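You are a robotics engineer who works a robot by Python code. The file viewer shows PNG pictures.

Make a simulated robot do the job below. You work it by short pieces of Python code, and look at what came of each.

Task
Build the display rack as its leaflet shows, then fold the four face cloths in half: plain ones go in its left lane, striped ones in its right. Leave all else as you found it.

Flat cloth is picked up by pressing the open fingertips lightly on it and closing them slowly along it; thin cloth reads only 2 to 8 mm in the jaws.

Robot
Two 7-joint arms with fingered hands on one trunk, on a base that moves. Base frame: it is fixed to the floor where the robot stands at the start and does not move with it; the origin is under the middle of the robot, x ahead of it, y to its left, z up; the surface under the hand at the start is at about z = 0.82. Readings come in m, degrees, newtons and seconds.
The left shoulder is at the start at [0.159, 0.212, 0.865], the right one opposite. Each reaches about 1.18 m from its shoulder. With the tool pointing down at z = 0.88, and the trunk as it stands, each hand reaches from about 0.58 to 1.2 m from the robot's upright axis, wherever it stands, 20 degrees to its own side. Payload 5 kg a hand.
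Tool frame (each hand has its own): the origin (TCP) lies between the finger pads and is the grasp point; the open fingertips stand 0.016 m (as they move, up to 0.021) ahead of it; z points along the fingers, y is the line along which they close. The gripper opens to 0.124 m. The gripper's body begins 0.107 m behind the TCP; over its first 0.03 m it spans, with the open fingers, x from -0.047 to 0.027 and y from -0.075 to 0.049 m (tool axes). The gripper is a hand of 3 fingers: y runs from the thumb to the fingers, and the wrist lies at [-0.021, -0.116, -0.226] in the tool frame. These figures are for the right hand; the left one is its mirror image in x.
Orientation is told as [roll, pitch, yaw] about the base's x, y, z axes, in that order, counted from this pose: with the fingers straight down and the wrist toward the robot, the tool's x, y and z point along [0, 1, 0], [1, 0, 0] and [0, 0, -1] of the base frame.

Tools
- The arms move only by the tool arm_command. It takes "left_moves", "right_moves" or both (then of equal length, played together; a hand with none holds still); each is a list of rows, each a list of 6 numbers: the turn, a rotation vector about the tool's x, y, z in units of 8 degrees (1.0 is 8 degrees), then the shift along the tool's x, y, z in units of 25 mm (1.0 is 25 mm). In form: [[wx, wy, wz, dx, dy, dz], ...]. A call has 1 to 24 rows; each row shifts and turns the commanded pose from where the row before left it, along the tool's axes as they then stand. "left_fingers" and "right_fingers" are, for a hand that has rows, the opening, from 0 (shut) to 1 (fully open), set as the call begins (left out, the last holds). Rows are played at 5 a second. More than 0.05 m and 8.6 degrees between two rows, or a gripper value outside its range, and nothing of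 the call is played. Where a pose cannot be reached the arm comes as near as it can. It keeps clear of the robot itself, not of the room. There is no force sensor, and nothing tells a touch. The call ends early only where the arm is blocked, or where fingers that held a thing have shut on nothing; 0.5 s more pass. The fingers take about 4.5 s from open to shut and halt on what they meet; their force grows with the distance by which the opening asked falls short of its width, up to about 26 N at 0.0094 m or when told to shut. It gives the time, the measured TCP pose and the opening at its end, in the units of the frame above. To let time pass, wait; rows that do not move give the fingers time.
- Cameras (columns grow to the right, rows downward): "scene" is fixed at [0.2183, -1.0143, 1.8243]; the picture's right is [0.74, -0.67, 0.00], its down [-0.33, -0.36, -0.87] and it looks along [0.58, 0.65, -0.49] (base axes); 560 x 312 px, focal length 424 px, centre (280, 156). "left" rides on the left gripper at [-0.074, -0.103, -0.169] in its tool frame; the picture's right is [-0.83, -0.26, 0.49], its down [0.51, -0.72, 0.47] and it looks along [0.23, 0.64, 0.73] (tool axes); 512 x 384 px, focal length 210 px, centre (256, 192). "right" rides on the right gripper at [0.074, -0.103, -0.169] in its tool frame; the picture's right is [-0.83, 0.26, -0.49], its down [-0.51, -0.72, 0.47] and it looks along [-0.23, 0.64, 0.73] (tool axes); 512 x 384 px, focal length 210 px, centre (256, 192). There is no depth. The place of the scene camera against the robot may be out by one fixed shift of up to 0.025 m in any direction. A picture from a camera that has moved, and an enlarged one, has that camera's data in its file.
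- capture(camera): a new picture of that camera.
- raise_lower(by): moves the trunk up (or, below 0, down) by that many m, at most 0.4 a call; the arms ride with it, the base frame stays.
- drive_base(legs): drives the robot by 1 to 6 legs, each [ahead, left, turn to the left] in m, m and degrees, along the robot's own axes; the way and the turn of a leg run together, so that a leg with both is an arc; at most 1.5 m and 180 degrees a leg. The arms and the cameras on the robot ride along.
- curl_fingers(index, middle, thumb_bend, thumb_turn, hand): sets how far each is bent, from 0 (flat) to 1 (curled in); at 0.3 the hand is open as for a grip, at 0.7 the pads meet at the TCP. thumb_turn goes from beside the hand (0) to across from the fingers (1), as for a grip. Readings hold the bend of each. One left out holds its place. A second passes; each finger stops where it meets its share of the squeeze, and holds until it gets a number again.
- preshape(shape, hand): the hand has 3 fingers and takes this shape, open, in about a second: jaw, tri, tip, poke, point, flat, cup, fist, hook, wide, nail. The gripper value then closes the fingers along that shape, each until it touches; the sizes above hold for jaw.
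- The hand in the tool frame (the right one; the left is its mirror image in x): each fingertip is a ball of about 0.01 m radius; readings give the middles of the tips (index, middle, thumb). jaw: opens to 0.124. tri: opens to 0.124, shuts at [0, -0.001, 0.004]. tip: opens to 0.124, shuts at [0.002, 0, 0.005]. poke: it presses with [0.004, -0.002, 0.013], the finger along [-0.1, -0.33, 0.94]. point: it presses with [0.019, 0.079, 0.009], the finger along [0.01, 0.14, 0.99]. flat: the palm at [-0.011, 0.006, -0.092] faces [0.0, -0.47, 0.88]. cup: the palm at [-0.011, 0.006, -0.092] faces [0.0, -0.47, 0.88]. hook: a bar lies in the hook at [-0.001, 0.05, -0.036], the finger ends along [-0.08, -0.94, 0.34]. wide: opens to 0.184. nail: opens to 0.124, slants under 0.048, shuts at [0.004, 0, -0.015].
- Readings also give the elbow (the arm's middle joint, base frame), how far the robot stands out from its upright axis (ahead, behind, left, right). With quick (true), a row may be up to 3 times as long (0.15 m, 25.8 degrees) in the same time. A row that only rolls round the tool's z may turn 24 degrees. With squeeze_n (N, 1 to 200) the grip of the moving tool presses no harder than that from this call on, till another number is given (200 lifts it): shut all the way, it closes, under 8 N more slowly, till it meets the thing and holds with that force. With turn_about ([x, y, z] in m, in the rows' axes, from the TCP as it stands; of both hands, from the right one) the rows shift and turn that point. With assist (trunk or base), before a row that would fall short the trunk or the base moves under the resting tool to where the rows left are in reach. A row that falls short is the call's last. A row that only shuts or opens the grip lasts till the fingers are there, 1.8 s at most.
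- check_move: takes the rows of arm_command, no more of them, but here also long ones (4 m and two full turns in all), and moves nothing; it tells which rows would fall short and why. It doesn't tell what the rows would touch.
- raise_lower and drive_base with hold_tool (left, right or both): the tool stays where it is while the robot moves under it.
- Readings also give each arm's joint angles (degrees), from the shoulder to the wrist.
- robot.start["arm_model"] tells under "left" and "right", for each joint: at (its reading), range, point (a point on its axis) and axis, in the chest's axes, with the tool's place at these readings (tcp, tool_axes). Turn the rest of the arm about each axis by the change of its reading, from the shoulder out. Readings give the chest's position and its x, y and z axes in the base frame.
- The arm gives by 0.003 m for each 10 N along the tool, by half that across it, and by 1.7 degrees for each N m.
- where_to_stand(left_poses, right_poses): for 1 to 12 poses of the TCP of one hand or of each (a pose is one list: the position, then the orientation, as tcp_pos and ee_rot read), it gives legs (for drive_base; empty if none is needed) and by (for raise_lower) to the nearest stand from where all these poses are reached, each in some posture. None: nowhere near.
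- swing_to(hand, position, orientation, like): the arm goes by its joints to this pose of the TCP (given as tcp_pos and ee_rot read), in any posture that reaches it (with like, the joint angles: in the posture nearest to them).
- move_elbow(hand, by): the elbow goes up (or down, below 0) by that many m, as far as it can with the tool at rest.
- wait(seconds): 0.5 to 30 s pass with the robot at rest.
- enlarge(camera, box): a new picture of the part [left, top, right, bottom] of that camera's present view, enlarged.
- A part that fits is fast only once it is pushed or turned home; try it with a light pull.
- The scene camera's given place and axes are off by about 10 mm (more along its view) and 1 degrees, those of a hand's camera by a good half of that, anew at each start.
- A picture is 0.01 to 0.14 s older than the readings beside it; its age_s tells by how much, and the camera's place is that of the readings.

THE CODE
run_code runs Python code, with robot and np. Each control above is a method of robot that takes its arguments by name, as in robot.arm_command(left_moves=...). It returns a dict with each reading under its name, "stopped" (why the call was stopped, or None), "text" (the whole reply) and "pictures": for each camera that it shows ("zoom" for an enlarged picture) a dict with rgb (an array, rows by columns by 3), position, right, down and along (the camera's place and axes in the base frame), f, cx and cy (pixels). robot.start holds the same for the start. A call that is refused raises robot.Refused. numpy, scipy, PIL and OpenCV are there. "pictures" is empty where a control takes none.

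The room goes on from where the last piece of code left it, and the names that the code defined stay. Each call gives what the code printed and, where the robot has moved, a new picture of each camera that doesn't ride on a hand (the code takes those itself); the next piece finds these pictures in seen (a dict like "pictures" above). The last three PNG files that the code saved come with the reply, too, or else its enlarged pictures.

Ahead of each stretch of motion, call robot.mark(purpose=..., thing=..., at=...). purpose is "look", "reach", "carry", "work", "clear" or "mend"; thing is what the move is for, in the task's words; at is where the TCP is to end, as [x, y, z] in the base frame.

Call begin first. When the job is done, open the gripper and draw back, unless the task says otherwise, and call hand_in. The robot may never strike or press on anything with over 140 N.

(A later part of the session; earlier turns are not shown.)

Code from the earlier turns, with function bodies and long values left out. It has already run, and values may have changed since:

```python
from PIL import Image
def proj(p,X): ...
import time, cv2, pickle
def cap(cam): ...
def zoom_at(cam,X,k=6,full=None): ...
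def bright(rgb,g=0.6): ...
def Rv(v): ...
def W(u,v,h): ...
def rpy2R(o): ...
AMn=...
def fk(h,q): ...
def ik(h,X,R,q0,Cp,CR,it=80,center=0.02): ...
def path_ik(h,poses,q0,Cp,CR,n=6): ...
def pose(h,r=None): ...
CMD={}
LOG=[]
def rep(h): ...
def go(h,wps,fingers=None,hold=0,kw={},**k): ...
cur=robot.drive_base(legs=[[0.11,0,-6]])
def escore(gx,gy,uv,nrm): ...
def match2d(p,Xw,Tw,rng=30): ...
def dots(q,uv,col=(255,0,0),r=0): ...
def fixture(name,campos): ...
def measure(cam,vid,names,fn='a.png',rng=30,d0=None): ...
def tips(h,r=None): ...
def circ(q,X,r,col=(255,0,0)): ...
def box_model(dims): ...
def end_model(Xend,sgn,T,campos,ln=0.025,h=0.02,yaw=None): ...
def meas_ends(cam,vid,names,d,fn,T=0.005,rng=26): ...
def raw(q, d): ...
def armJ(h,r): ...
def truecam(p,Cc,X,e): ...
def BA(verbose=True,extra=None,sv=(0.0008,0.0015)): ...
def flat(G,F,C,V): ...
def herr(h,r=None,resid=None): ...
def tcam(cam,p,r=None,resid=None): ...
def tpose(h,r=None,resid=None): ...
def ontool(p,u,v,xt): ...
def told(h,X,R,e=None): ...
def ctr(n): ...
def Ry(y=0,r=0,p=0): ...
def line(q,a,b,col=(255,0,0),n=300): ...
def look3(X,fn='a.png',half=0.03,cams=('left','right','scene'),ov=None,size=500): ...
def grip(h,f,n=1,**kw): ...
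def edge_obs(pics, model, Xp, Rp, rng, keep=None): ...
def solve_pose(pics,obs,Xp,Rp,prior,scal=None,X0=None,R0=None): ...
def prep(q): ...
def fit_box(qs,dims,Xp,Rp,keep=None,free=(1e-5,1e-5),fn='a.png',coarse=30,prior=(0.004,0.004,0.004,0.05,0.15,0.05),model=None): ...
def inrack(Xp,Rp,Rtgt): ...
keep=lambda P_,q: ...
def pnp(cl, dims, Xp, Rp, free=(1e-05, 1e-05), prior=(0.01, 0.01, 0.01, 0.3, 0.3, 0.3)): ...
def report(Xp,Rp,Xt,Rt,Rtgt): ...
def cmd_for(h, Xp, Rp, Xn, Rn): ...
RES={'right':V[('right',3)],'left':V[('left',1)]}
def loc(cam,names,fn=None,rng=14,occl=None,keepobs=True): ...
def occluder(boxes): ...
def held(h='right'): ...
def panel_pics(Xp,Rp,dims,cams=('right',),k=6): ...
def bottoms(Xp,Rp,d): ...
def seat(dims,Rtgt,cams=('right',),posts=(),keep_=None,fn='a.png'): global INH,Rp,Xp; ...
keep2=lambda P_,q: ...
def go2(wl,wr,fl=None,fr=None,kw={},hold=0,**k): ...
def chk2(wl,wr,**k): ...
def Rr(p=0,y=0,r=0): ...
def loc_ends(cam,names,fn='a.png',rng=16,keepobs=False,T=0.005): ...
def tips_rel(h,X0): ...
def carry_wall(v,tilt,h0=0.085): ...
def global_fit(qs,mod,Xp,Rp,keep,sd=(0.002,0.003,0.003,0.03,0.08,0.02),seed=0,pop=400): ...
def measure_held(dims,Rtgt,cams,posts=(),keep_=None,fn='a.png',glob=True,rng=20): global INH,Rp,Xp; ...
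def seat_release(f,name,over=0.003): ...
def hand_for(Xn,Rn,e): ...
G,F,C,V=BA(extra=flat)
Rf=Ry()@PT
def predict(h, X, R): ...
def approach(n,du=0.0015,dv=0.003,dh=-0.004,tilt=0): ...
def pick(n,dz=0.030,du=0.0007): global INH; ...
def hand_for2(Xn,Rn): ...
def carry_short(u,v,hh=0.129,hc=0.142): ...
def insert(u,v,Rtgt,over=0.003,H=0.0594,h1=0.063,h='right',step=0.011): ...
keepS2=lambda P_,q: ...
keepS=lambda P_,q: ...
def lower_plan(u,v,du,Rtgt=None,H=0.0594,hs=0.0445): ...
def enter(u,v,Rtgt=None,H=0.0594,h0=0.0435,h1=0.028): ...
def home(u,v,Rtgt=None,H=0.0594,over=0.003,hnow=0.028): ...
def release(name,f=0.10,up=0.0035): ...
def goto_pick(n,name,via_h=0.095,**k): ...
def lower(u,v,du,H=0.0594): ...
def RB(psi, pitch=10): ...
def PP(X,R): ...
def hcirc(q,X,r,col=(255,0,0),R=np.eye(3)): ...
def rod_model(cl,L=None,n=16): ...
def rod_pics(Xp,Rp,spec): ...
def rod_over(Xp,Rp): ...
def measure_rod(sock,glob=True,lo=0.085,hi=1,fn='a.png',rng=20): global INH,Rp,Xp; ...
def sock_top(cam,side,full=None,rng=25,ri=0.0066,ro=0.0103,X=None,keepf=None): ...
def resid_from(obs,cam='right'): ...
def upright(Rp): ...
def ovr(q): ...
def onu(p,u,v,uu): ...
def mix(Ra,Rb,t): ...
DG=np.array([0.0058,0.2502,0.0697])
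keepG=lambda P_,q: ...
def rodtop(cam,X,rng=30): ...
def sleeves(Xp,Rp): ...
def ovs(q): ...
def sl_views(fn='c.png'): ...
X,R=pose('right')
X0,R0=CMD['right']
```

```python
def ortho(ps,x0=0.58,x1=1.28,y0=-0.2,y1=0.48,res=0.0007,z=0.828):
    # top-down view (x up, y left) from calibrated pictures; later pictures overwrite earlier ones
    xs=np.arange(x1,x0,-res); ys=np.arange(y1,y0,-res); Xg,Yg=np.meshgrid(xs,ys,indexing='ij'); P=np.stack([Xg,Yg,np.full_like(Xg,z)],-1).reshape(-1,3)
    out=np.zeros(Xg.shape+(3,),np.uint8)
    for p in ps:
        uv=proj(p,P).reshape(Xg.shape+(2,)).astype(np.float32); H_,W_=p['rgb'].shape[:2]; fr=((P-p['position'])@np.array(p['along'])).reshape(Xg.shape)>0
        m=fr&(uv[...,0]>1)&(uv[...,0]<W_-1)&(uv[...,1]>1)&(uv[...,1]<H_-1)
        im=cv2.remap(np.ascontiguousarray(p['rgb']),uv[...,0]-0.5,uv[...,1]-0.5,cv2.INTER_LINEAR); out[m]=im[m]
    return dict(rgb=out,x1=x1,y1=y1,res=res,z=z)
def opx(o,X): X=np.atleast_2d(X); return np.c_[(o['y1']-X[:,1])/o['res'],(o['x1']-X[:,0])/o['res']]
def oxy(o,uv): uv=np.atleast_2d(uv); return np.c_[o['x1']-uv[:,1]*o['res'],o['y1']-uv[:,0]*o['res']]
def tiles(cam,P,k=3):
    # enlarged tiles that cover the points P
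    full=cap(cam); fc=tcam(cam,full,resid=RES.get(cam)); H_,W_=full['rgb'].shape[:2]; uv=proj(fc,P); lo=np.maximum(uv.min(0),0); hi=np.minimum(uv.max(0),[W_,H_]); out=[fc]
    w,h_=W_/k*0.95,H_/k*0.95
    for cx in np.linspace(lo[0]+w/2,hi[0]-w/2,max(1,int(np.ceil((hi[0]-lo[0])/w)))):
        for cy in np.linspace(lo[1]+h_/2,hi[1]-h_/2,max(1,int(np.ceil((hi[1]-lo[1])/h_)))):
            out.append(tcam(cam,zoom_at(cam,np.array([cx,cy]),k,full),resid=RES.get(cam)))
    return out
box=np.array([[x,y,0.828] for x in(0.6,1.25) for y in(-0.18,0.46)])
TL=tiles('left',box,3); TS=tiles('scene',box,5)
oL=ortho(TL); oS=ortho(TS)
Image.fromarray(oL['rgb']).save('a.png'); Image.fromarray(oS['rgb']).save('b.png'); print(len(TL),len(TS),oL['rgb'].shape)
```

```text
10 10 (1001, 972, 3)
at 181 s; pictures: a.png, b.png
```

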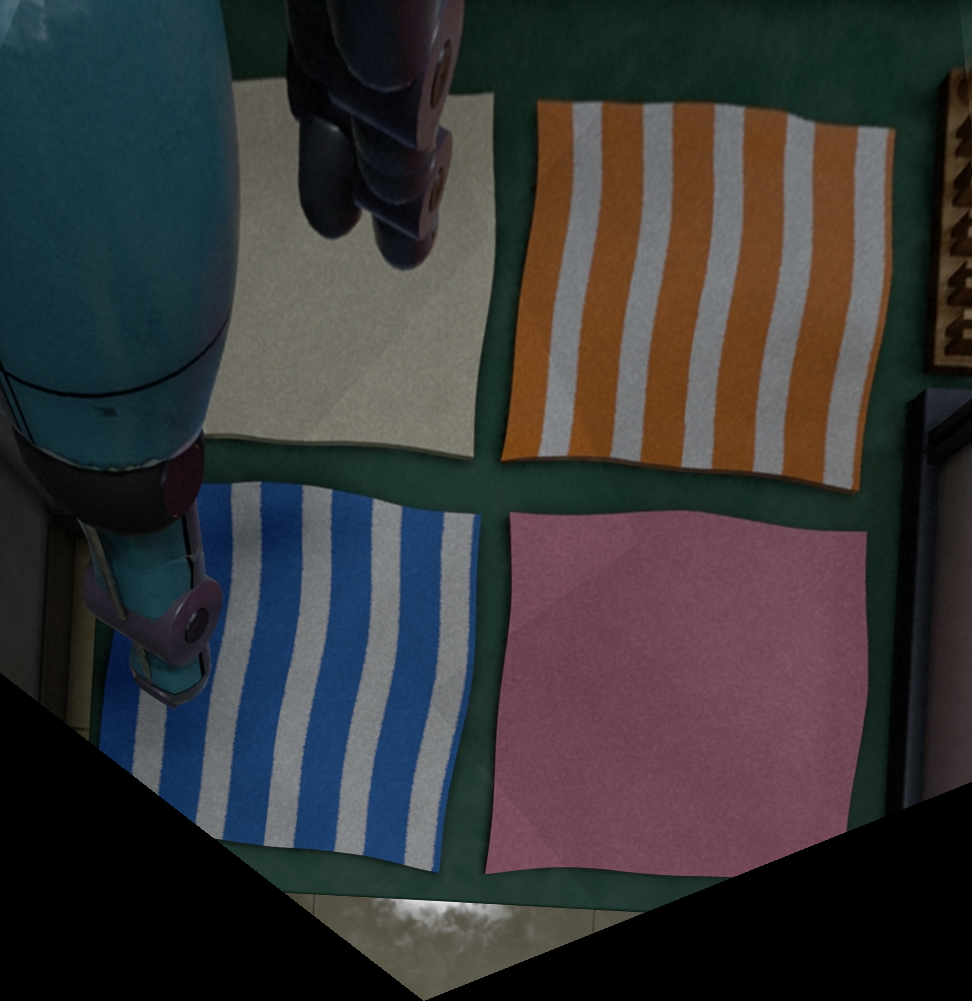

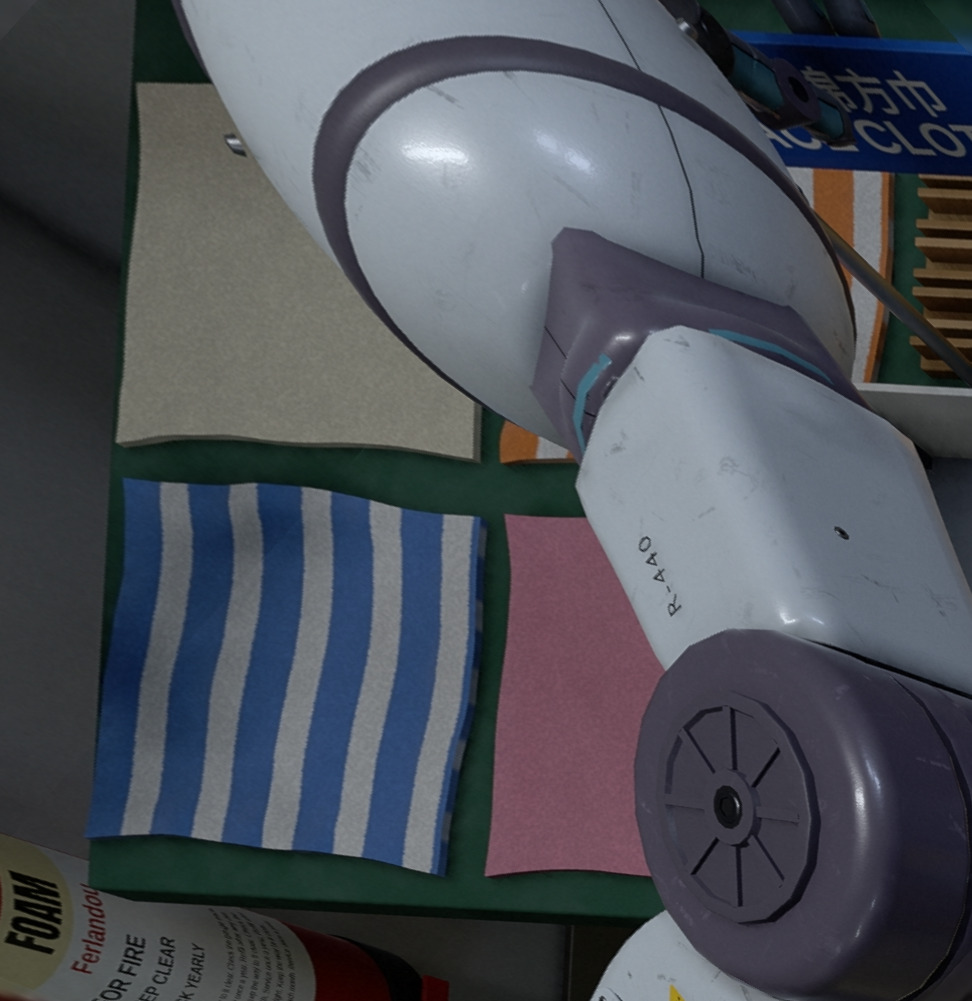

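```python
bx=np.array([[x,y,0.828] for x in(0.65,0.94) for y in(-0.14,0.14)])
TL6=tiles('left',bx,5); print(len(TL6))
o=ortho(TL6,0.64,0.95,-0.15,0.16,0.0002); im=o['rgb'].astype(float)
from scipy.ndimage import gaussian_filter as gf
d=gf(im[...,0]-im[...,1],1.5)
def trace(d,axis,lo,hi,sign):
    out=[]
    for i in range(0,d.shape[1-axis]):
        a=(d[:,i] if axis==0 else d[i,:])[lo:hi]; g=np.gradient(a)*sign; j=g.argmax()
        if g[j]<2 or j<3 or j>len(a)-4: continue
        w=np.maximum(g[j-3:j+4]-0.3*g[j],0); out.append((i,lo+j+(w*np.arange(-3,4)).sum()/w.sum()))
    return np.array(out)
E=[trace(d,0,90,260,1),trace(d,0,1350,1470,-1),trace(d,1,90,300,1),trace(d,1,1350,1500,-1)]
S=np.full((1000,1550,3),255,np.uint8)
for k,e in enumerate(E):
    sl=np.gradient(gf(e[:,1],6),e[:,0])
    for x,s in zip(e[:,0],sl):
        y=int(125+250*k-s*600)
        if 0<=y<1000: S[y:y+2,int(x):int(x)+2]=0
S[:,::125]=(255,0,0)
Image.fromarray(S).save('a.png'); Image.fromarray(bright(o['rgb'],0.7)).resize((1000,1000)).save('b.png')
```

```text
10
at 181 s; pictures: a.png, b.png
```

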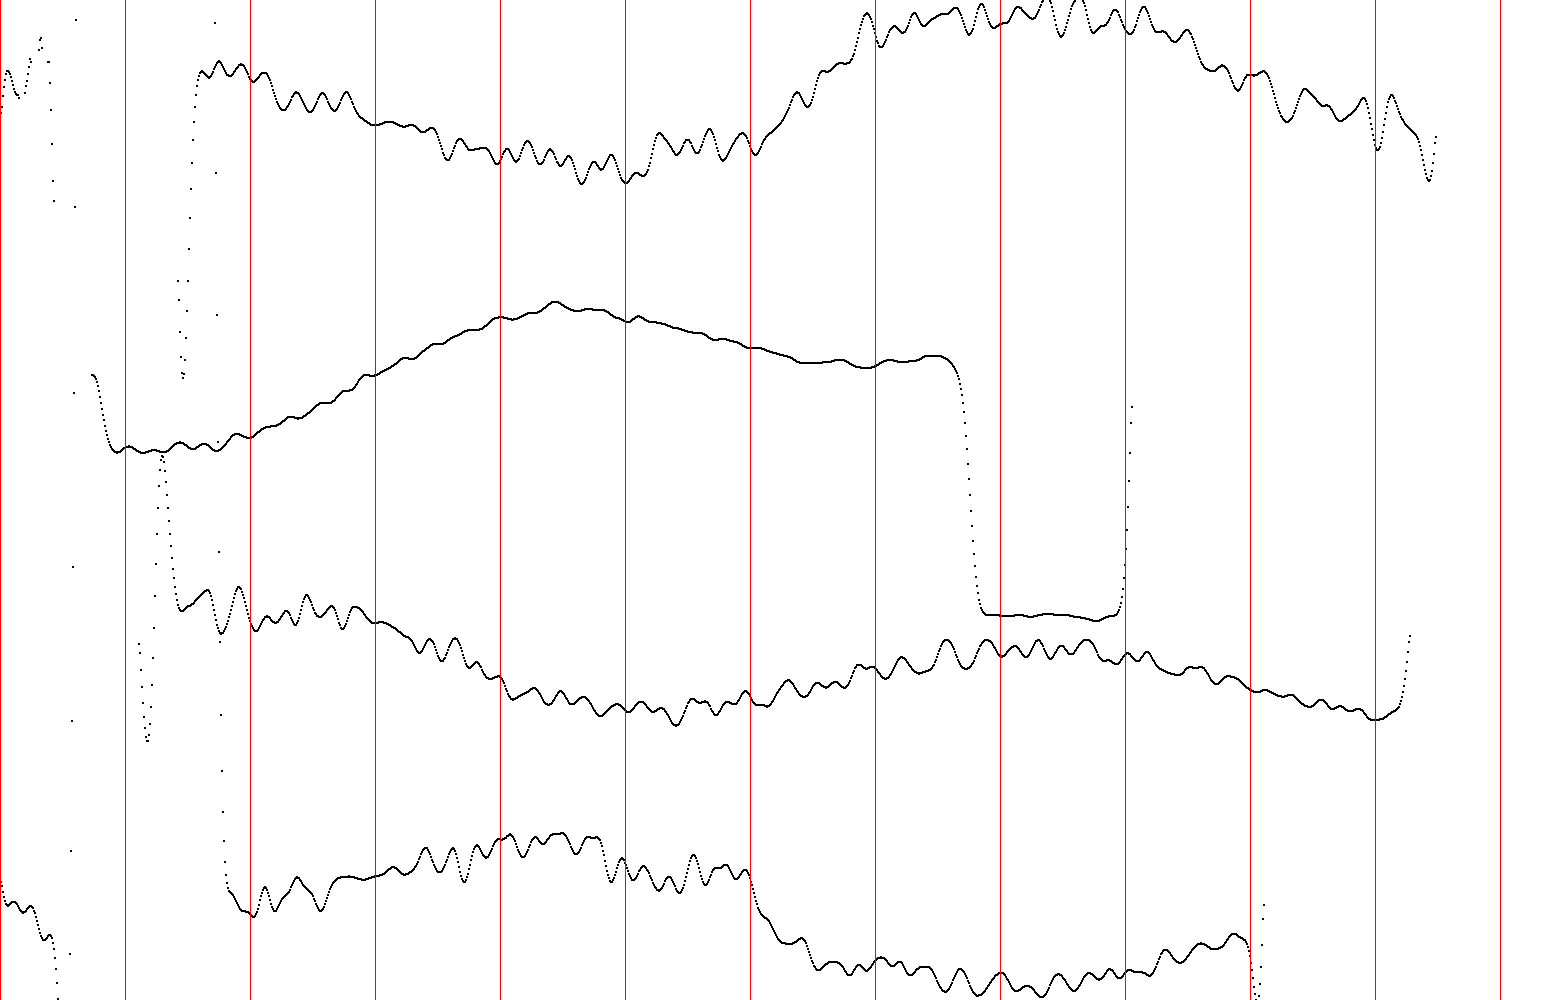

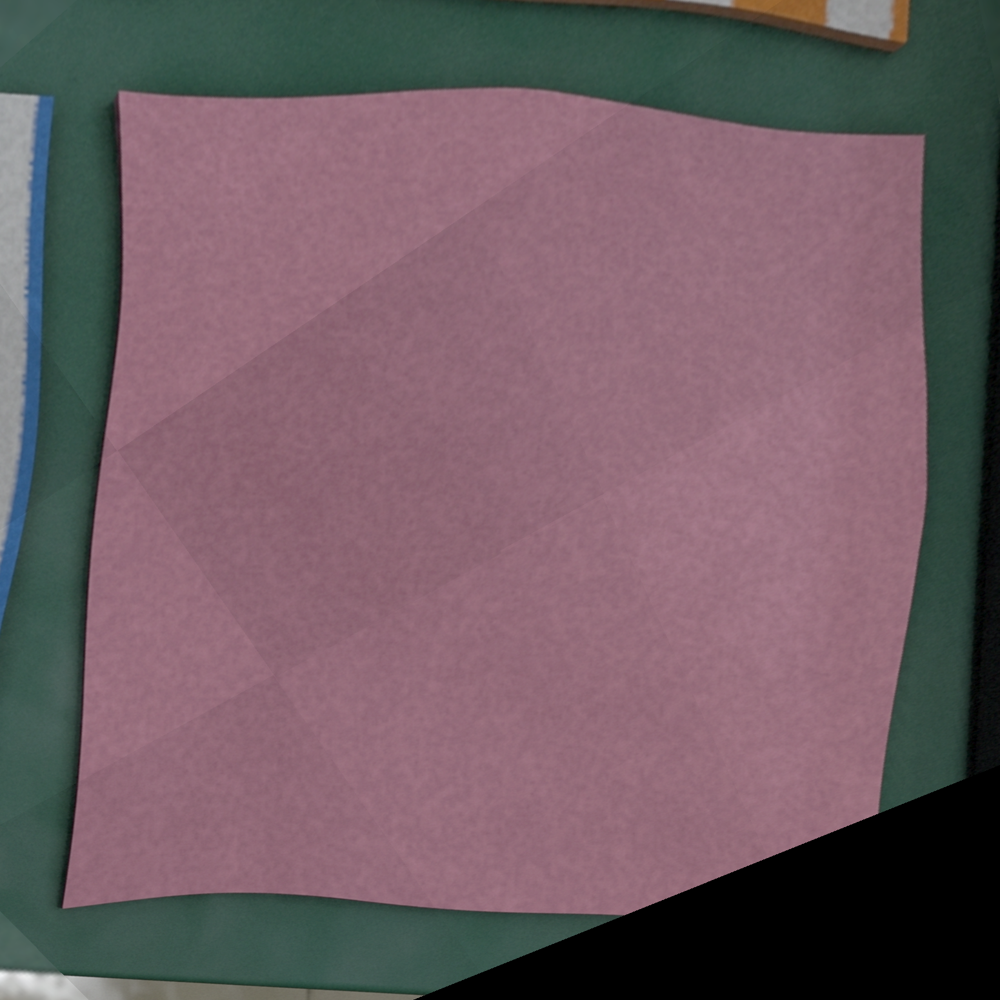

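```python
Cp=np.array(cur['chest position']); CR=np.array(cur['chest axes']).T
import time
rs=np.random.default_rng(0)
def best_ik(h,X,R,Cp,CR,ns=10):
    lo,hi=AMn[h]['rng'].T; res=[]
    for k in range(ns):
        q0=np.array(cur[h+'_joint angles'],float)
        if k: q0[4:]=rs.uniform(lo[4:],hi[4:]); q0[:4]=np.clip(q0[:4]+rs.normal(0,20,4),lo[:4],hi[:4])
        q,err,mg,el=ik(h,X,R,q0,Cp,CR,it=50)
        if err<2e-3: res.append((mg.min(),q,el))
    out={}
    for m,q,el in sorted(res,key=lambda a:-a[0]):
        key=(q[5]>0,q[6]>0)
        if key not in out: out[key]=(round(m),q.round().astype(int).tolist(),el.round(2).tolist())
    return out
t0=time.time()
for h,X in(('right',[0.70,0.0,0.84]),('right',[0.88,0.0,0.84]),('left',[0.88,0,0.84]),('left',[0.70,0,0.84])):
    for yw_ in(-93,87):
        print(h,X,yw_,list(best_ik(h,X,rpy2R([0,0,yw_]),Cp,CR).values()))
print(time.time()-t0)
```

```text
right [0.7, 0.0, 0.84] -93 [(18, [140, 3, -118, 105, -78, 97, 1], [0.64, -0.27, 1.28]), (0, [158, -11, -137, 105, 121, -73, 172], [0.58, -0.15, 1.41])]
right [0.7, 0.0, 0.84] 87 [(29, [105, 37, -81, 115, 88, -59, -19], [0.54, -0.52, 1.04]), (19, [140, 31, -122, 115, -68, 28, 153], [0.57, -0.48, 1.26])]
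right [0.88, 0.0, 0.84] -93 [(16, [135, -2, -120, 75, -83, 99, -22], [0.65, -0.23, 1.24]), (14, [135, -1, -119, 75, 97, -100, 158], [0.65, -0.23, 1.24])]
right [0.88, 0.0, 0.84] 87 [(49, [116, 26, -91, 84, 108, -56, -42], [0.6, -0.45, 1.1]), (40, [126, 24, -106, 84, -58, 47, 132], [0.61, -0.44, 1.17])]
left [0.88, 0, 0.84] -93 [(53, [111, 42, -83, 91, 107, -61, -46], [0.62, 0.45, 1.08]), (43, [125, 42, -104, 91, -60, 50, 129], [0.63, 0.45, 1.16])]
left [0.88, 0, 0.84] 87 [(16, [136, 16, -121, 89, -88, 99, -20], [0.69, 0.25, 1.25]), (12, [135, 17, -119, 89, 91, -100, 160], [0.69, 0.26, 1.24])]
left [0.7, 0, 0.84] -93 [(23, [118, 53, -97, 121, 98, -48, -26], [0.57, 0.52, 1.13]), (18, [122, 53, -101, 121, -81, 46, 154], [0.57, 0.52, 1.14])]
left [0.7, 0, 0.84] 87 [(17, [140, 19, -120, 115, -83, 98, 3], [0.68, 0.28, 1.27])]
3.5347018241882324
at 181 s; pictures: none, as the robot has not moved
```

```python
CEN={'pink':(0.790,0.0,-3.2),'blue':(0.810,0.277,-4.5),'orange':(1.075,-0.012,-4.5),'cream':(1.094,0.262,-2.3)}
QL=[111,42,-83,91,107,-61,-46]; QR=[105,37,-81,115,88,-59,-19]
def pair(c,psi,half,far,z,tilt=0):
    d=np.array([np.cos(np.radians(psi)),np.sin(np.radians(psi)),0]); c=np.array([c[0],c[1],z]); T=Rv(d*np.radians(tilt))
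    s=1 if far=='left' else -1
    return {'left':(c+s*half*d,T@rpy2R([0,0,psi-90])),'right':(c-s*half*d,T@rpy2R([0,0,psi+90]))}
def ev(pp,Cp,CR,lab=''):
    s=lab
    for h,q0 in(('left',QL),('right',QR)):
        q,err,mg,el=ik(h,*pp[h],q0,Cp,CR,it=60); s+=f" | {h[0]} e{err*1000:.0f} m{mg.min():.0f}@{mg.argmin()+1} {q.round().astype(int).tolist()} el{el.round(2).tolist()}"
    print(s)
for far in('left','right'):
    print('far',far)
    for n,(x,y,p) in CEN.items():
        for z in(0.84,1.02): ev(pair((x,y),p,0.085,far,z),Cp,CR,f'{n} {z}')
    for n,v in(('Llane',0.084),('Rlane',-0.084)):
        for z,dv,t in((1.02,0,0),(0.87,0.03,-25),(0.87,-0.03,25)): ev(pair(W(0,v+dv,0),-3.08,0.085,far,z,t),Cp,CR,f'{n} {z} {t}')
```

```text
far left
pink 0.84 | l e0 m50@6 [105, 42, -76, 92, 102, -65, -44] el[0.62, 0.45, 1.05] | r e0 m30@4 [103, 36, -78, 114, 87, -61, -19] el[0.54, -0.51, 1.02]
pink 1.02 | l e0 m39@6 [117, 41, -71, 92, 108, -76, -37] el[0.63, 0.44, 1.13] | r e0 m30@4 [116, 34, -70, 114, 100, -71, -14] el[0.56, -0.51, 1.12]
blue 0.84 | l e0 m39@6 [102, 59, -70, 84, 114, -76, -70] el[0.52, 0.56, 1.07] | r e0 m26@2 [106, 3, -83, 93, 77, -60, -5] el[0.64, -0.26, 1.02]
blue 1.02 | l e0 m28@6 [117, 60, -70, 84, 119, -87, -62] el[0.53, 0.56, 1.14] | r e0 m25@2 [120, 2, -76, 93, 89, -67, -2] el[0.66, -0.26, 1.14]
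orange 0.84 | l e52 m0@4 [117, 1, -73, 2, 110, -83, -91] el[0.69, 0.12, 1.12] | r e0 m37@2 [108, 14, -72, 59, 99, -71, -53] el[0.63, -0.36, 1.04]
orange 1.02 | l e71 m0@4 [127, 4, -74, 2, 111, -89, -82] el[0.7, 0.14, 1.2] | r e0 m35@6 [119, 14, -69, 59, 104, -80, -47] el[0.64, -0.35, 1.14]
cream 0.84 | l e122 m0@4 [115, 22, -71, 2, 109, -85, -98] el[0.69, 0.3, 1.11] | r e9 m0@2 [116, -23, -90, 13, 119, -67, -66] el[0.62, -0.05, 1.11]
cream 1.02 | l e146 m0@4 [126, 24, -72, 2, 108, -92, -90] el[0.69, 0.31, 1.19] | r e9 m0@2 [129, -23, -90, 13, 125, -75, -60] el[0.62, -0.05, 1.2]
Llane 1.02 0 | l e0 m38@2 [120, 15, -73, 75, 101, -72, -29] el[0.7, 0.24, 1.14] | r e0 m33@4 [112, 58, -66, 111, 114, -78, -40] el[0.42, -0.64, 1.12]
Llane 0.87 -25 | l e0 m47@2 [95, 24, -63, 81, 106, -53, -50] el[0.64, 0.32, 0.96] | r e0 m31@4 [117, 47, -87, 113, 91, -80, -27] el[0.49, -0.59, 1.12]
Llane 0.87 25 | l e0 m24@2 [119, 1, -88, 60, 92, -79, -28] el[0.69, 0.12, 1.13] | r e0 m39@5 [75, 61, -44, 105, 125, -67, -68] el[0.33, -0.65, 0.98]
Rlane 1.02 0 | l e0 m18@2 [122, -5, -75, 54, 100, -69, -31] el[0.69, 0.07, 1.16] | r e0 m29@6 [111, 70, -65, 103, 121, -86, -58] el[0.33, -0.68, 1.13]
Rlane 0.87 -25 | l e0 m30@2 [100, 7, -68, 68, 102, -48, -46] el[0.67, 0.18, 0.98] | r e0 m33@4 [114, 63, -84, 111, 95, -82, -45] el[0.38, -0.66, 1.12]
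Rlane 0.87 25 | l e19 m0@2 [118, -23, -83, 28, 87, -79, -36] el[0.62, -0.07, 1.13] | r e0 m30@5 [71, 68, -38, 91, 134, -81, -82] el[0.28, -0.67, 1.02]
far right
pink 0.84 | l e0 m24@4 [105, 53, -81, 120, 94, -57, -26] el[0.56, 0.53, 1.07] | r e0 m48@2 [105, 25, -75, 86, 96, -66, -39] el[0.59, -0.44, 1.03]
pink 1.02 | l e0 m24@4 [117, 52, -71, 120, 107, -69, -21] el[0.58, 0.52, 1.14] | r e0 m39@6 [117, 25, -70, 86, 103, -76, -33] el[0.61, -0.44, 1.12]
blue 0.84 | l e0 m32@4 [99, 79, -74, 112, 116, -66, -65] el[0.39, 0.64, 1.11] | r e0 m19@2 [109, -4, -79, 62, 90, -61, -31] el[0.65, -0.2, 1.05]
blue 1.02 | l e0 m32@4 [113, 78, -68, 112, 123, -81, -54] el[0.4, 0.64, 1.15] | r e0 m18@2 [121, -5, -74, 62, 97, -70, -27] el[0.66, -0.2, 1.15]
orange 0.84 | l e0 m42@6 [107, 30, -72, 67, 105, -73, -59] el[0.66, 0.36, 1.05] | r e77 m0@4 [116, -10, -70, 2, 105, -77, -84] el[0.65, -0.16, 1.11]
orange 1.02 | l e0 m33@6 [119, 30, -71, 67, 109, -82, -52] el[0.67, 0.36, 1.14] | r e101 m0@4 [126, -6, -70, 2, 106, -82, -75] el[0.65, -0.19, 1.2]
cream 0.84 | l e0 m33@6 [106, 45, -69, 58, 112, -82, -78] el[0.6, 0.47, 1.06] | r e191 m7@2 [112, -16, -87, 17, 104, -54, -50] el[0.64, -0.11, 1.07]
cream 1.02 | l e0 m24@6 [121, 46, -72, 58, 116, -91, -70] el[0.61, 0.48, 1.15] | r e131 m8@2 [125, -15, -79, 24, 109, -61, -59] el[0.65, -0.12, 1.18]
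Llane 1.02 0 | l e0 m40@4 [120, 23, -76, 104, 95, -66, -6] el[0.69, 0.3, 1.15] | r e0 m31@6 [117, 42, -69, 81, 113, -84, -53] el[0.52, -0.56, 1.13]
Llane 0.87 -25 | l e0 m34@4 [98, 36, -76, 110, 95, -37, -28] el[0.62, 0.41, 0.99] | r e0 m33@6 [118, 34, -87, 83, 95, -82, -44] el[0.57, -0.51, 1.12]
Llane 0.87 25 | l e0 m31@2 [120, 8, -91, 92, 88, -77, -4] el[0.7, 0.18, 1.13] | r e0 m35@6 [88, 42, -46, 75, 119, -80, -73] el[0.47, -0.56, 0.96]
Rlane 1.02 0 | l e0 m26@2 [122, 3, -79, 87, 92, -64, -4] el[0.7, 0.14, 1.16] | r e0 m24@6 [119, 50, -71, 72, 118, -91, -68] el[0.47, -0.6, 1.14]
Rlane 0.87 -25 | l e0 m40@2 [103, 17, -82, 98, 85, -34, -15] el[0.67, 0.26, 1.0] | r e0 m31@6 [117, 46, -86, 81, 97, -84, -59] el[0.5, -0.58, 1.13]
Rlane 0.87 25 | l e0 m10@2 [119, -13, -90, 67, 88, -78, -8] el[0.66, 0.01, 1.13] | r e0 m22@6 [92, 47, -47, 58, 124, -93, -86] el[0.45, -0.59, 1.0]
at 181 s; pictures: none, as the robot has not moved
```

```python
def plane_view(ps,O,ex,ey,xr,yr,res=0.0003,grid=0.02):
    a=np.arange(xr[0],xr[1],res); b=np.arange(yr[0],yr[1],res); A_,B_=np.meshgrid(a,b); P=(O+A_[...,None]*ex+B_[...,None]*ey).reshape(-1,3); out=np.zeros(A_.shape+(3,),np.uint8)
    for p in ps:
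        uv=proj(p,P).reshape(A_.shape+(2,)).astype(np.float32); H_,W_=p['rgb'].shape[:2]; fr=((P-p['position'])@np.array(p['along'])).reshape(A_.shape)>0
        m=fr&(uv[...,0]>1)&(uv[...,0]<W_-1)&(uv[...,1]>1)&(uv[...,1]<H_-1); im=cv2.remap(np.ascontiguousarray(p['rgb']),uv[...,0]-0.5,uv[...,1]-0.5,cv2.INTER_LINEAR); out[m]=im[m]
    out=bright(out,0.55).copy()
    if grid:
        for g in np.arange(np.ceil(xr[0]/grid)*grid,xr[1]-1e-6,grid):
            j=int(round((g-xr[0])/res)); out[::3,min(j,out.shape[1]-1)]=(255,0,0) if abs(g)<1e-6 else (255,255,0); cv2.putText(out,f'{g*1000:.0f}',(j+2,12),0,0.4,(255,255,255),1)
        for g in np.arange(np.ceil(yr[0]/grid)*grid,yr[1]-1e-6,grid):
            i=int(round((g-yr[0])/res)); out[min(i,out.shape[0]-1),::3]=(255,0,0) if abs(g)<1e-6 else (255,255,0); cv2.putText(out,f'{g*1000:.0f}',(2,i-2),0,0.4,(255,255,255),1)
    return out
Xt,Rt=tpose('right',resid=RES['right']); f_=cap('scene'); z=tcam('scene',zoom_at('scene',proj(tcam('scene',f_),Xt+[0,0,0.06]),5,f_))
a=plane_view([z],Xt+Rt[:,0]*-0.016,Rt[:,1],Rt[:,2],(-0.1,0.12),(-0.17,0.04))
b=plane_view([z],Xt,Rt[:,1],Rt[:,2],(-0.1,0.12),(-0.17,0.04))
Image.fromarray(np.hstack([a,b])).save('a.png')
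Xt,Rt=tpose('left',resid=RES['left']); z=tcam('scene',zoom_at('scene',proj(tcam('scene',f_),Xt+[0,0,0.08]-Rt[:,1]*0.04),3.5,f_))
a=plane_view([z],Xt,Rt[:,1],Rt[:,2],(-0.24,0.12),(-0.33,0.04),res=0.0004); Image.fromarray(a).save('b.png')
Image.fromarray(np.hstack([bright(robot.start['pictures'][c]['rgb'],0.6) for c in('left','right')])).save('c.png')
```

```text
at 181 s; pictures: a.png, b.png, c.png
```

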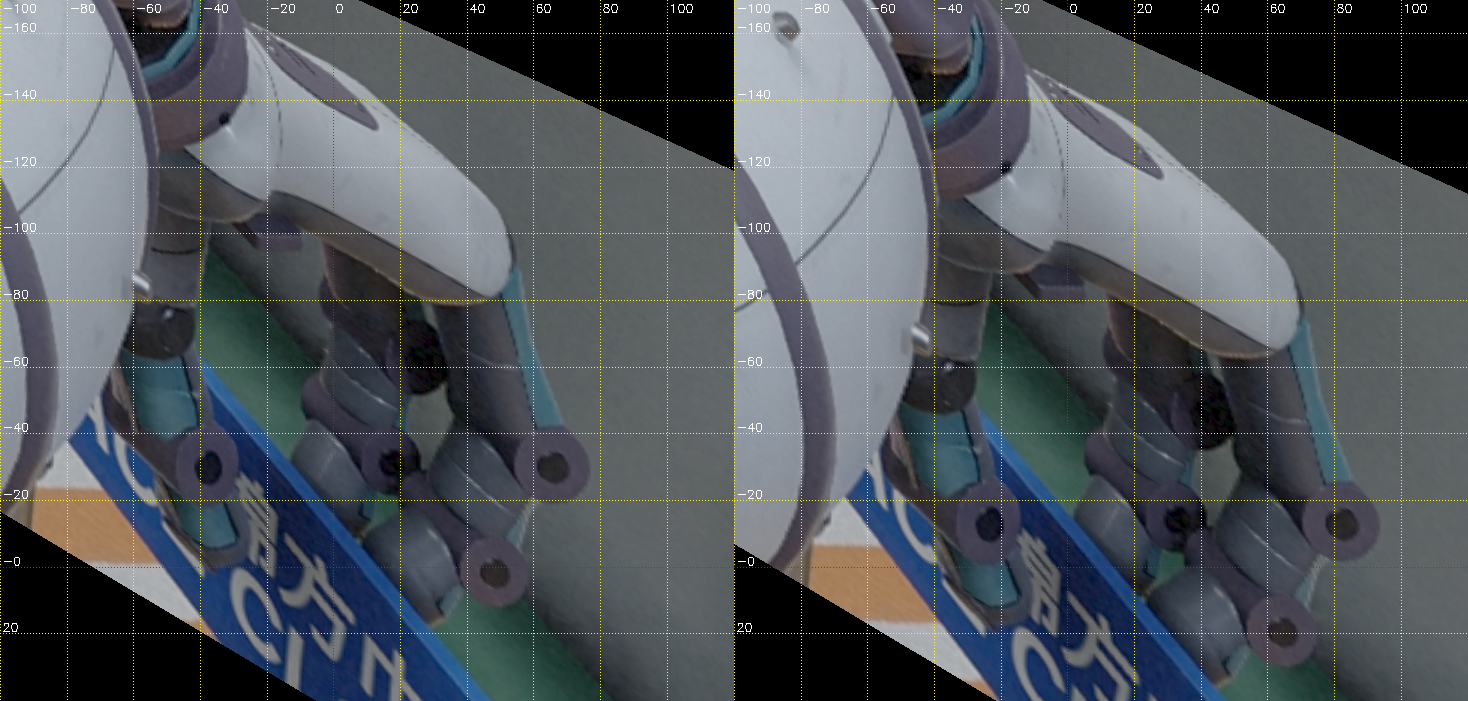

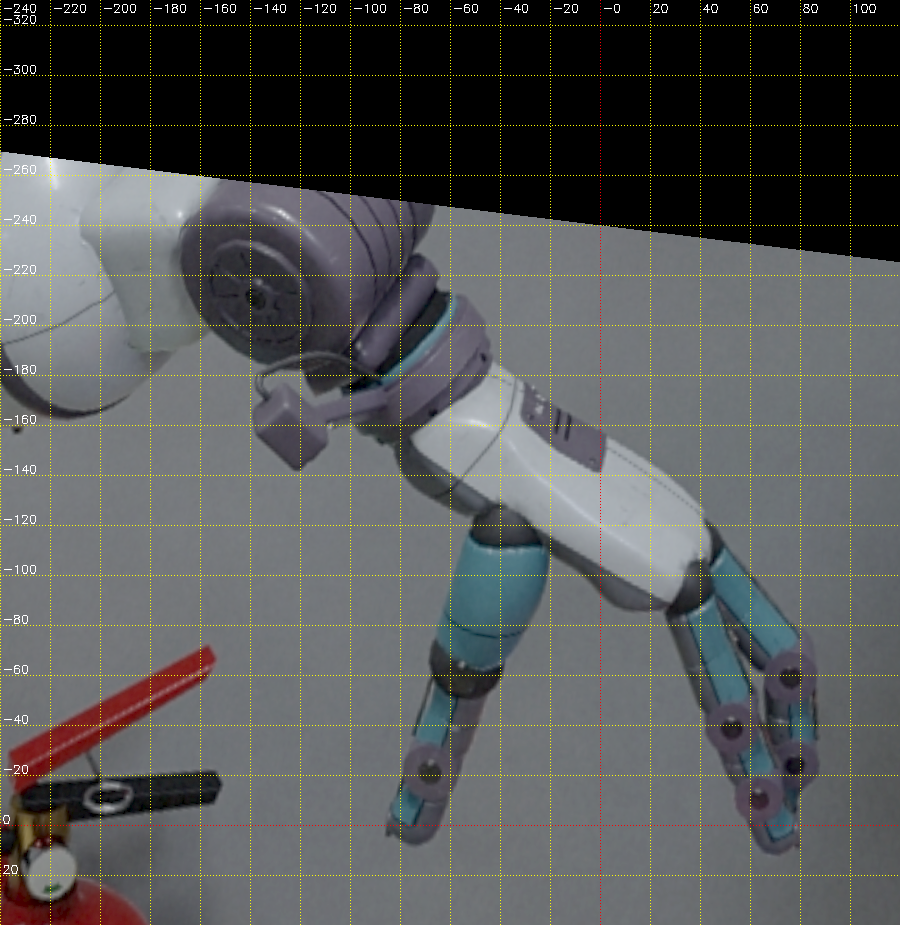

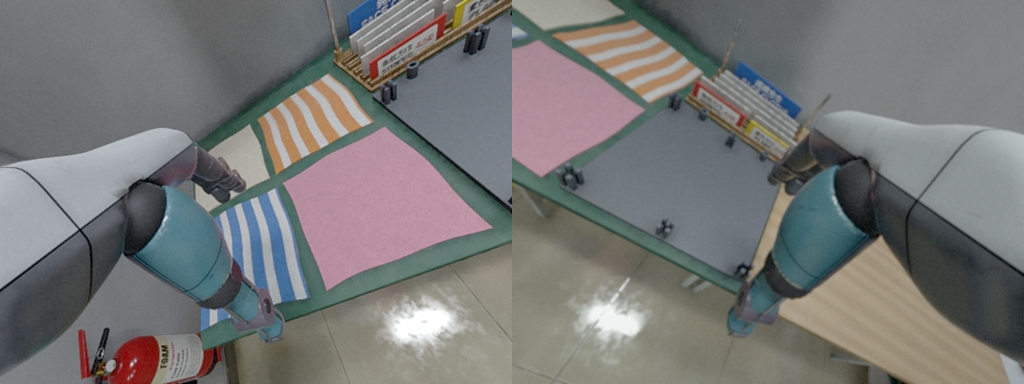

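```python
rows=[]
for r in LOG:
    for h in('left','right'):
        if h+'_fingertips' in r and r.get(h+'_shape')=='jaw': rows.append((r[h+'_finger_gap'],h,r[h+'_bend'],r[h+'_fingertips'],r['time_s']))
seen_g=set()
for g,h,b,t,ts in sorted(rows,key=lambda a:a[0]):
    k=(round(g/0.003),h)
    if k in seen_g: continue
    seen_g.add(k); print(g,h,b,t,ts)
print(F.keys() if isinstance(F,dict) else F)
print({k:np.round(v,4) for k,v in F.items() if k.startswith('or') or 'pink' in k or 'pk' in k or 'tab' in k})
```

```text
0.0 right [0.7, 0.7, 0.7, 1.0] [[0.0085, 0.0105, 0.0055], [-0.0146, 0.0096, 0.0051], [0.0004, -0.01, 0.0035]] 96.6
0.0018 right [0.7, 0.7, 0.71, 1.0] [[0.0094, 0.0109, 0.0038], [-0.0154, 0.0099, 0.0046], [-0.0003, -0.0092, 0.0027]] 35.4
0.005 right [0.68, 0.67, 0.7, 1.0] [[0.0084, 0.0139, 0.005], [-0.0156, 0.0137, 0.005], [0.0011, -0.0117, 0.004]] 134.9
0.0107 right [0.66, 0.66, 0.67, 1.0] [[0.0091, 0.0147, 0.0053], [-0.0148, 0.0159, 0.0053], [-0.0002, -0.0168, 0.0042]] 33.0
0.0145 right [0.67, 0.67, 0.65, 1.0] [[0.0092, 0.0155, 0.0041], [-0.0164, 0.016, 0.0054], [0.0007, -0.0165, 0.0033]] 60.7
0.017 right [0.64, 0.64, 0.65, 1.0] [[0.0085, 0.0194, 0.005], [-0.0156, 0.0183, 0.0047], [-0.0004, -0.0195, 0.0037]] 161.5
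0.0255 right [0.62, 0.62, 0.62, 1.0] [[0.0074, 0.0219, 0.0053], [-0.0155, 0.0208, 0.0049], [-0.0004, -0.0242, 0.0031]] 180.5
0.031 right [0.6, 0.6, 0.6, 1.0] [[0.01, 0.0247, 0.0052], [-0.0163, 0.0251, 0.0043], [-0.0006, -0.0271, 0.0036]] 155.3
0.0333 right [0.6, 0.6, 0.59, 1.0] [[0.0088, 0.0244, 0.005], [-0.0168, 0.0252, 0.004], [-0.0003, -0.0271, 0.0027]] 139.9
0.0348 right [0.58, 0.58, 0.59, 1.0] [[0.0079, 0.0283, 0.005], [-0.0156, 0.0272, 0.0052], [0.0002, -0.0286, 0.0042]] 126.4
0.0377 right [0.58, 0.58, 0.58, 1.0] [[0.0092, 0.028, 0.0052], [-0.0153, 0.0277, 0.0038], [-0.0001, -0.0292, 0.0027]] 143.6
0.1237 left [0.3, 0.3, 0.3, 0.97] [[-0.009, 0.0708, 0.0043], [0.0161, 0.071, 0.0053], [0.0002, -0.0721, 0.002]] 11.4
dict_keys(['bL+', 'bL-', 'bL_TL', 'bL_TR', 'bR+', 'bR-', 'bR_TL', 'orFR', 'orNR', 'red+', 'red-', 'redTL', 'redTR', 'rodL', 'rodR', 'sign+', 'sign-', 'signTL', 'signTR', 'w1+', 'w1-', 'w1TL', 'w1TR', 'w2+', 'w2-', 'w2TL', 'w2TR', 'w3+', 'w3-', 'w3TL', 'w3TR', 'yel+', 'yel-', 'yelTL'])
{'orFR': array([ 1.186 , -0.1427,  0.8268]), 'orNR': array([ 0.9352, -0.1178,  0.8273])}
at 181 s; pictures: none, as the robot has not moved
```

```python
Cp=np.array(cur['chest position']); CR=np.array(cur['chest axes']).T
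HP=np.array([[0,0,0.015],[0,0.09,0.0],[0,-0.083,0],[-0.03,0.08,-0.05],[0.03,0.08,-0.05],[0.074,-0.103,-0.169],[0,0.05,-0.11]])
def jpath(h,qa,qb,n=10):
    for t in np.linspace(0,1,n+1):
        q=np.array(qa)+(np.array(qb)-np.array(qa))*t; p,R,ps,_=fk(h,q); X=Cp+CR@p; R=CR@R; P=X+HP@R.T
        print(f'{t:.1f} tcp',X.round(3),'z',R[:,2].round(2),'wrist',(Cp+CR@ps[5]).round(3),'elb',(Cp+CR@ps[3]).round(2),'maxx',P[:,0].max().round(3),'minz',P[:,2].min().round(3))
qa=path_ik('right',[[0.96,-0.336,1.125,0,-4,-2],[0.90,-0.30,1.13,0,-4,3]],cur['right_joint angles'],Cp,CR)[-1][0]; print(qa.round())
qb,err,mg,el=ik('right',[0.705,0.0,1.0],rpy2R([0,0,87]),[116,34,-75,114,100,-71,-14],Cp,CR); print(qb.round(),err)
jpath('right',qa,qb)
qa=path_ik('right',[[0.965,-0.336,1.125,0,-4,-2]],cur['right_joint angles'],Cp,CR)[-1][0]; print(qa.round()); jpath('right',qa,qb)
```

```text
[ 134.   52.  -81.  103. -107.   75. -136.]
[114.  35. -71. 115.  98. -70. -15.] 7.529100229362755e-16
0.0 tcp [ 0.9  -0.3   1.13] z [ 0.07  0.   -1.  ] wrist [ 0.77  -0.328  1.347] elb [ 0.45 -0.61  1.22] maxx 0.99 minz 1.115
0.1 tcp [ 0.864 -0.16   1.146] z [-0.09  0.51 -0.86] wrist [ 0.771 -0.304  1.333] elb [ 0.47 -0.6   1.21] maxx 0.954 minz 1.133
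0.2 tcp [ 0.825 -0.058  1.209] z [-0.26  0.86 -0.45] wrist [ 0.77 -0.28  1.32] elb [ 0.48 -0.59  1.2 ] maxx 0.919 minz 1.186
0.3 tcp [ 0.811 -0.007  1.293] z [-0.28  0.96  0.1 ] wrist [ 0.768 -0.257  1.306] elb [ 0.49 -0.59  1.19] maxx 0.906 minz 1.225
0.4 tcp [0.835 0.    1.361] z [-0.07  0.82  0.57] wrist [ 0.764 -0.234  1.293] elb [ 0.5  -0.58  1.18] maxx 0.911 minz 1.266
0.5 tcp [ 0.888 -0.016  1.379] z [0.33 0.55 0.77] wrist [ 0.759 -0.213  1.28 ] elb [ 0.52 -0.57  1.17] maxx 0.923 minz 1.262
0.6 tcp [ 0.941 -0.033  1.335] z [0.75 0.29 0.6 ] wrist [ 0.754 -0.192  1.268] elb [ 0.53 -0.56  1.16] maxx 0.952 minz 1.235
0.7 tcp [ 0.96  -0.034  1.242] z [0.98 0.13 0.14] wrist [ 0.747 -0.172  1.256] elb [ 0.54 -0.55  1.15] maxx 0.975 minz 1.17
0.8 tcp [ 0.924 -0.02   1.132] z [ 0.91  0.08 -0.42] wrist [ 0.739 -0.152  1.245] elb [ 0.54 -0.53  1.13] maxx 0.938 minz 1.126
0.9 tcp [ 0.832 -0.003  1.042] z [ 0.53  0.06 -0.85] wrist [ 0.73  -0.134  1.235] elb [ 0.55 -0.52  1.12] maxx 0.84 minz 1.03
1.0 tcp [0.705 0.    1.   ] z [-0. -0. -1.] wrist [ 0.72  -0.117  1.225] elb [ 0.56 -0.51  1.1 ] maxx 0.739 minz 0.985
[ 135.   49.  -85.   92. -108.   72. -138.]
0.0 tcp [ 0.965 -0.336  1.125] z [ 0.07 -0.   -1.  ] wrist [ 0.833 -0.353  1.342] elb [ 0.48 -0.59  1.23] maxx 1.055 minz 1.11
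0.1 tcp [ 0.938 -0.187  1.142] z [-0.03  0.52 -0.85] wrist [ 0.829 -0.323  1.327] elb [ 0.49 -0.59  1.22] maxx 1.028 minz 1.129
0.2 tcp [ 0.903 -0.078  1.206] z [-0.16  0.88 -0.44] wrist [ 0.823 -0.294  1.313] elb [ 0.5  -0.58  1.21] maxx 0.994 minz 1.183
0.3 tcp [ 0.886 -0.023  1.288] z [-0.18  0.98  0.11] wrist [ 0.816 -0.267  1.299] elb [ 0.51 -0.57  1.2 ] maxx 0.978 minz 1.22
0.4 tcp [ 0.902 -0.015  1.353] z [0.02 0.82 0.57] wrist [ 0.806 -0.241  1.286] elb [ 0.52 -0.56  1.19] maxx 0.975 minz 1.258
0.5 tcp [ 0.942 -0.032  1.368] z [0.39 0.52 0.76] wrist [ 0.795 -0.216  1.274] elb [ 0.53 -0.55  1.17] maxx 0.977 minz 1.252
0.6 tcp [ 0.981 -0.047  1.323] z [0.77 0.25 0.58] wrist [ 0.782 -0.193  1.262] elb [ 0.53 -0.55  1.16] maxx 0.993 minz 1.227
0.7 tcp [ 0.988 -0.045  1.231] z [0.99 0.08 0.12] wrist [ 0.769 -0.172  1.252] elb [ 0.54 -0.54  1.15] maxx 1.003 minz 1.164
0.8 tcp [ 0.941 -0.027  1.124] z [ 0.9   0.05 -0.43] wrist [ 0.753 -0.152  1.242] elb [ 0.55 -0.53  1.13] maxx 0.955 minz 1.117
0.9 tcp [ 0.84  -0.005  1.039] z [ 0.53  0.05 -0.85] wrist [ 0.737 -0.133  1.233] elb [ 0.55 -0.52  1.12] maxx 0.847 minz 1.026
1.0 tcp [0.705 0.    1.   ] z [-0. -0. -1.] wrist [ 0.72  -0.117  1.225] elb [ 0.56 -0.51  1.1 ] maxx 0.739 minz 0.985
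at 181 s; pictures: none, as the robot has not moved
```

```python
QR2=[126,24,-106,100,-62,45,135]
def ev(pp,Cp,CR,lab='',hs=('left','right'),qr=None):
    s=lab; out={}
    for h,q0 in(('left',QL),('right',qr or QR2)):
        if h not in hs: continue
        q,err,mg,el=ik(h,*pp[h],q0,Cp,CR,it=60); out[h]=(q,err,mg,el); s+=f" | {h[0]} e{err*1000:.0f} m{mg.min():.0f}@{mg.argmin()+1} {q.round().astype(int).tolist()} el{el.round(2).tolist()}"
    if lab: print(s)
    return out
for far in('left','right'):
    print('far',far)
    for n in('pink','blue'):
        x,y,p=CEN[n]
        for z in(0.84,1.03): ev(pair((x,y),p,0.08,far,z),Cp,CR,f'{n} {z}',('right',))
    for n,v in(('Llane',0.084),('Rlane',-0.084)):
        for z,dv,t in((1.03,0,0),(0.865,0.03,0),(0.865,-0.03,0)): ev(pair(W(0,v+dv,0),-3.08,0.08,far,z,t),Cp,CR,f'{n} {z} {t}',('right',))
qa=path_ik('right',[[0.965,-0.336,1.125,0,-4,-2]],cur['right_joint angles'],Cp,CR)[-1][0]
qb=ev(pair((0.79,0),-3.2,0.08,'left',1.03),Cp,CR)['right'][0]; jpath('right',qa,qb)
```

```text
far left
pink 0.84 | r e0 m15@7 [131, 33, -111, 114, -76, 36, 157] el[0.57, -0.5, 1.2]
pink 1.03 | r e0 m17@7 [146, 35, -105, 113, -58, 47, 155] el[0.53, -0.51, 1.31]
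blue 0.84 | r e0 m13@2 [149, -10, -131, 92, -26, 14, 141] el[0.62, -0.16, 1.34]
blue 1.03 | r e0 m12@1 [158, -3, -118, 92, -33, 31, 153] el[0.58, -0.21, 1.42]
Llane 1.03 0 | r e0 m34@4 [131, 59, -88, 110, -58, 70, 135] el[0.41, -0.64, 1.2]
Llane 0.865 0 | r e0 m32@4 [120, 57, -95, 112, -67, 56, 133] el[0.43, -0.63, 1.14]
Llane 0.865 0 | r e0 m34@4 [118, 62, -93, 110, -65, 60, 126] el[0.39, -0.66, 1.13]
Rlane 1.03 0 | r e0 m33@6 [128, 70, -84, 102, -54, 82, 119] el[0.32, -0.68, 1.18]
Rlane 0.865 0 | r e0 m39@4 [116, 69, -90, 105, -60, 67, 114] el[0.33, -0.68, 1.13]
Rlane 0.865 0 | r e0 m44@4 [116, 72, -90, 100, -58, 71, 107] el[0.31, -0.69, 1.13]
far right
pink 0.84 | r e0 m36@7 [123, 26, -101, 87, -64, 50, 136] el[0.6, -0.45, 1.15]
pink 1.03 | r e0 m32@7 [136, 27, -97, 86, -56, 60, 140] el[0.59, -0.45, 1.25]
blue 0.84 | r e0 m19@2 [124, -4, -104, 63, -61, 45, 144] el[0.66, -0.2, 1.16]
blue 1.03 | r e0 m19@2 [138, -4, -101, 63, -52, 54, 146] el[0.64, -0.21, 1.27]
Llane 1.03 0 | r e0 m40@6 [130, 44, -89, 82, -55, 75, 123] el[0.51, -0.57, 1.2]
Llane 0.865 0 | r e0 m51@1 [119, 43, -93, 83, -60, 64, 119] el[0.52, -0.56, 1.13]
Llane 0.865 0 | r e0 m48@6 [119, 46, -91, 82, -59, 67, 114] el[0.5, -0.58, 1.13]
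Rlane 1.03 0 | r e0 m30@6 [130, 52, -89, 73, -53, 85, 109] el[0.46, -0.61, 1.2]
Rlane 0.865 0 | r e0 m42@6 [118, 52, -90, 76, -56, 73, 105] el[0.46, -0.61, 1.13]
Rlane 0.865 0 | r e0 m38@6 [118, 53, -90, 71, -55, 77, 99] el[0.45, -0.62, 1.13]
0.0 tcp [ 0.965 -0.336  1.125] z [ 0.07 -0.   -1.  ] wrist [ 0.833 -0.353  1.342] elb [ 0.48 -0.59  1.23] maxx 1.055 minz 1.11
0.1 tcp [ 0.962 -0.264  1.128] z [ 0.08  0.35 -0.93] wrist [ 0.828 -0.322  1.336] elb [ 0.48 -0.58  1.24] maxx 1.046 minz 1.114
0.2 tcp [ 0.959 -0.204  1.135] z [ 0.15  0.62 -0.77] wrist [ 0.821 -0.293  1.33 ] elb [ 0.49 -0.58  1.25] maxx 1.031 minz 1.109
0.3 tcp [ 0.955 -0.158  1.141] z [ 0.29  0.78 -0.56] wrist [ 0.813 -0.265  1.323] elb [ 0.5  -0.57  1.25] maxx 1.006 minz 1.087
0.4 tcp [ 0.948 -0.125  1.139] z [ 0.47  0.79 -0.38] wrist [ 0.803 -0.238  1.315] elb [ 0.5  -0.56  1.26] maxx 0.965 minz 1.064
0.5 tcp [ 0.935 -0.102  1.128] z [ 0.65  0.69 -0.31] wrist [ 0.792 -0.213  1.307] elb [ 0.51 -0.55  1.27] maxx 0.95 minz 1.042
0.6 tcp [ 0.911 -0.085  1.106] z [ 0.78  0.5  -0.37] wrist [ 0.781 -0.189  1.298] elb [ 0.52 -0.54  1.28] maxx 0.95 minz 1.027
0.7 tcp [ 0.875 -0.068  1.08 ] z [ 0.79  0.3  -0.54] wrist [ 0.768 -0.168  1.288] elb [ 0.52 -0.54  1.29] maxx 0.925 minz 1.02
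0.8 tcp [ 0.826 -0.049  1.054] z [ 0.65  0.12 -0.75] wrist [ 0.754 -0.147  1.278] elb [ 0.53 -0.53  1.29] maxx 0.872 minz 1.021
0.9 tcp [ 0.769 -0.025  1.036] z [ 0.37  0.01 -0.93] wrist [ 0.74  -0.129  1.267] elb [ 0.53 -0.52  1.3 ] maxx 0.794 minz 1.023
1.0 tcp [0.71  0.004 1.03 ] z [-0. -0. -1.] wrist [ 0.725 -0.112  1.255] elb [ 0.53 -0.51  1.31] maxx 0.745 minz 1.015
at 181 s; pictures: none, as the robot has not moved
```

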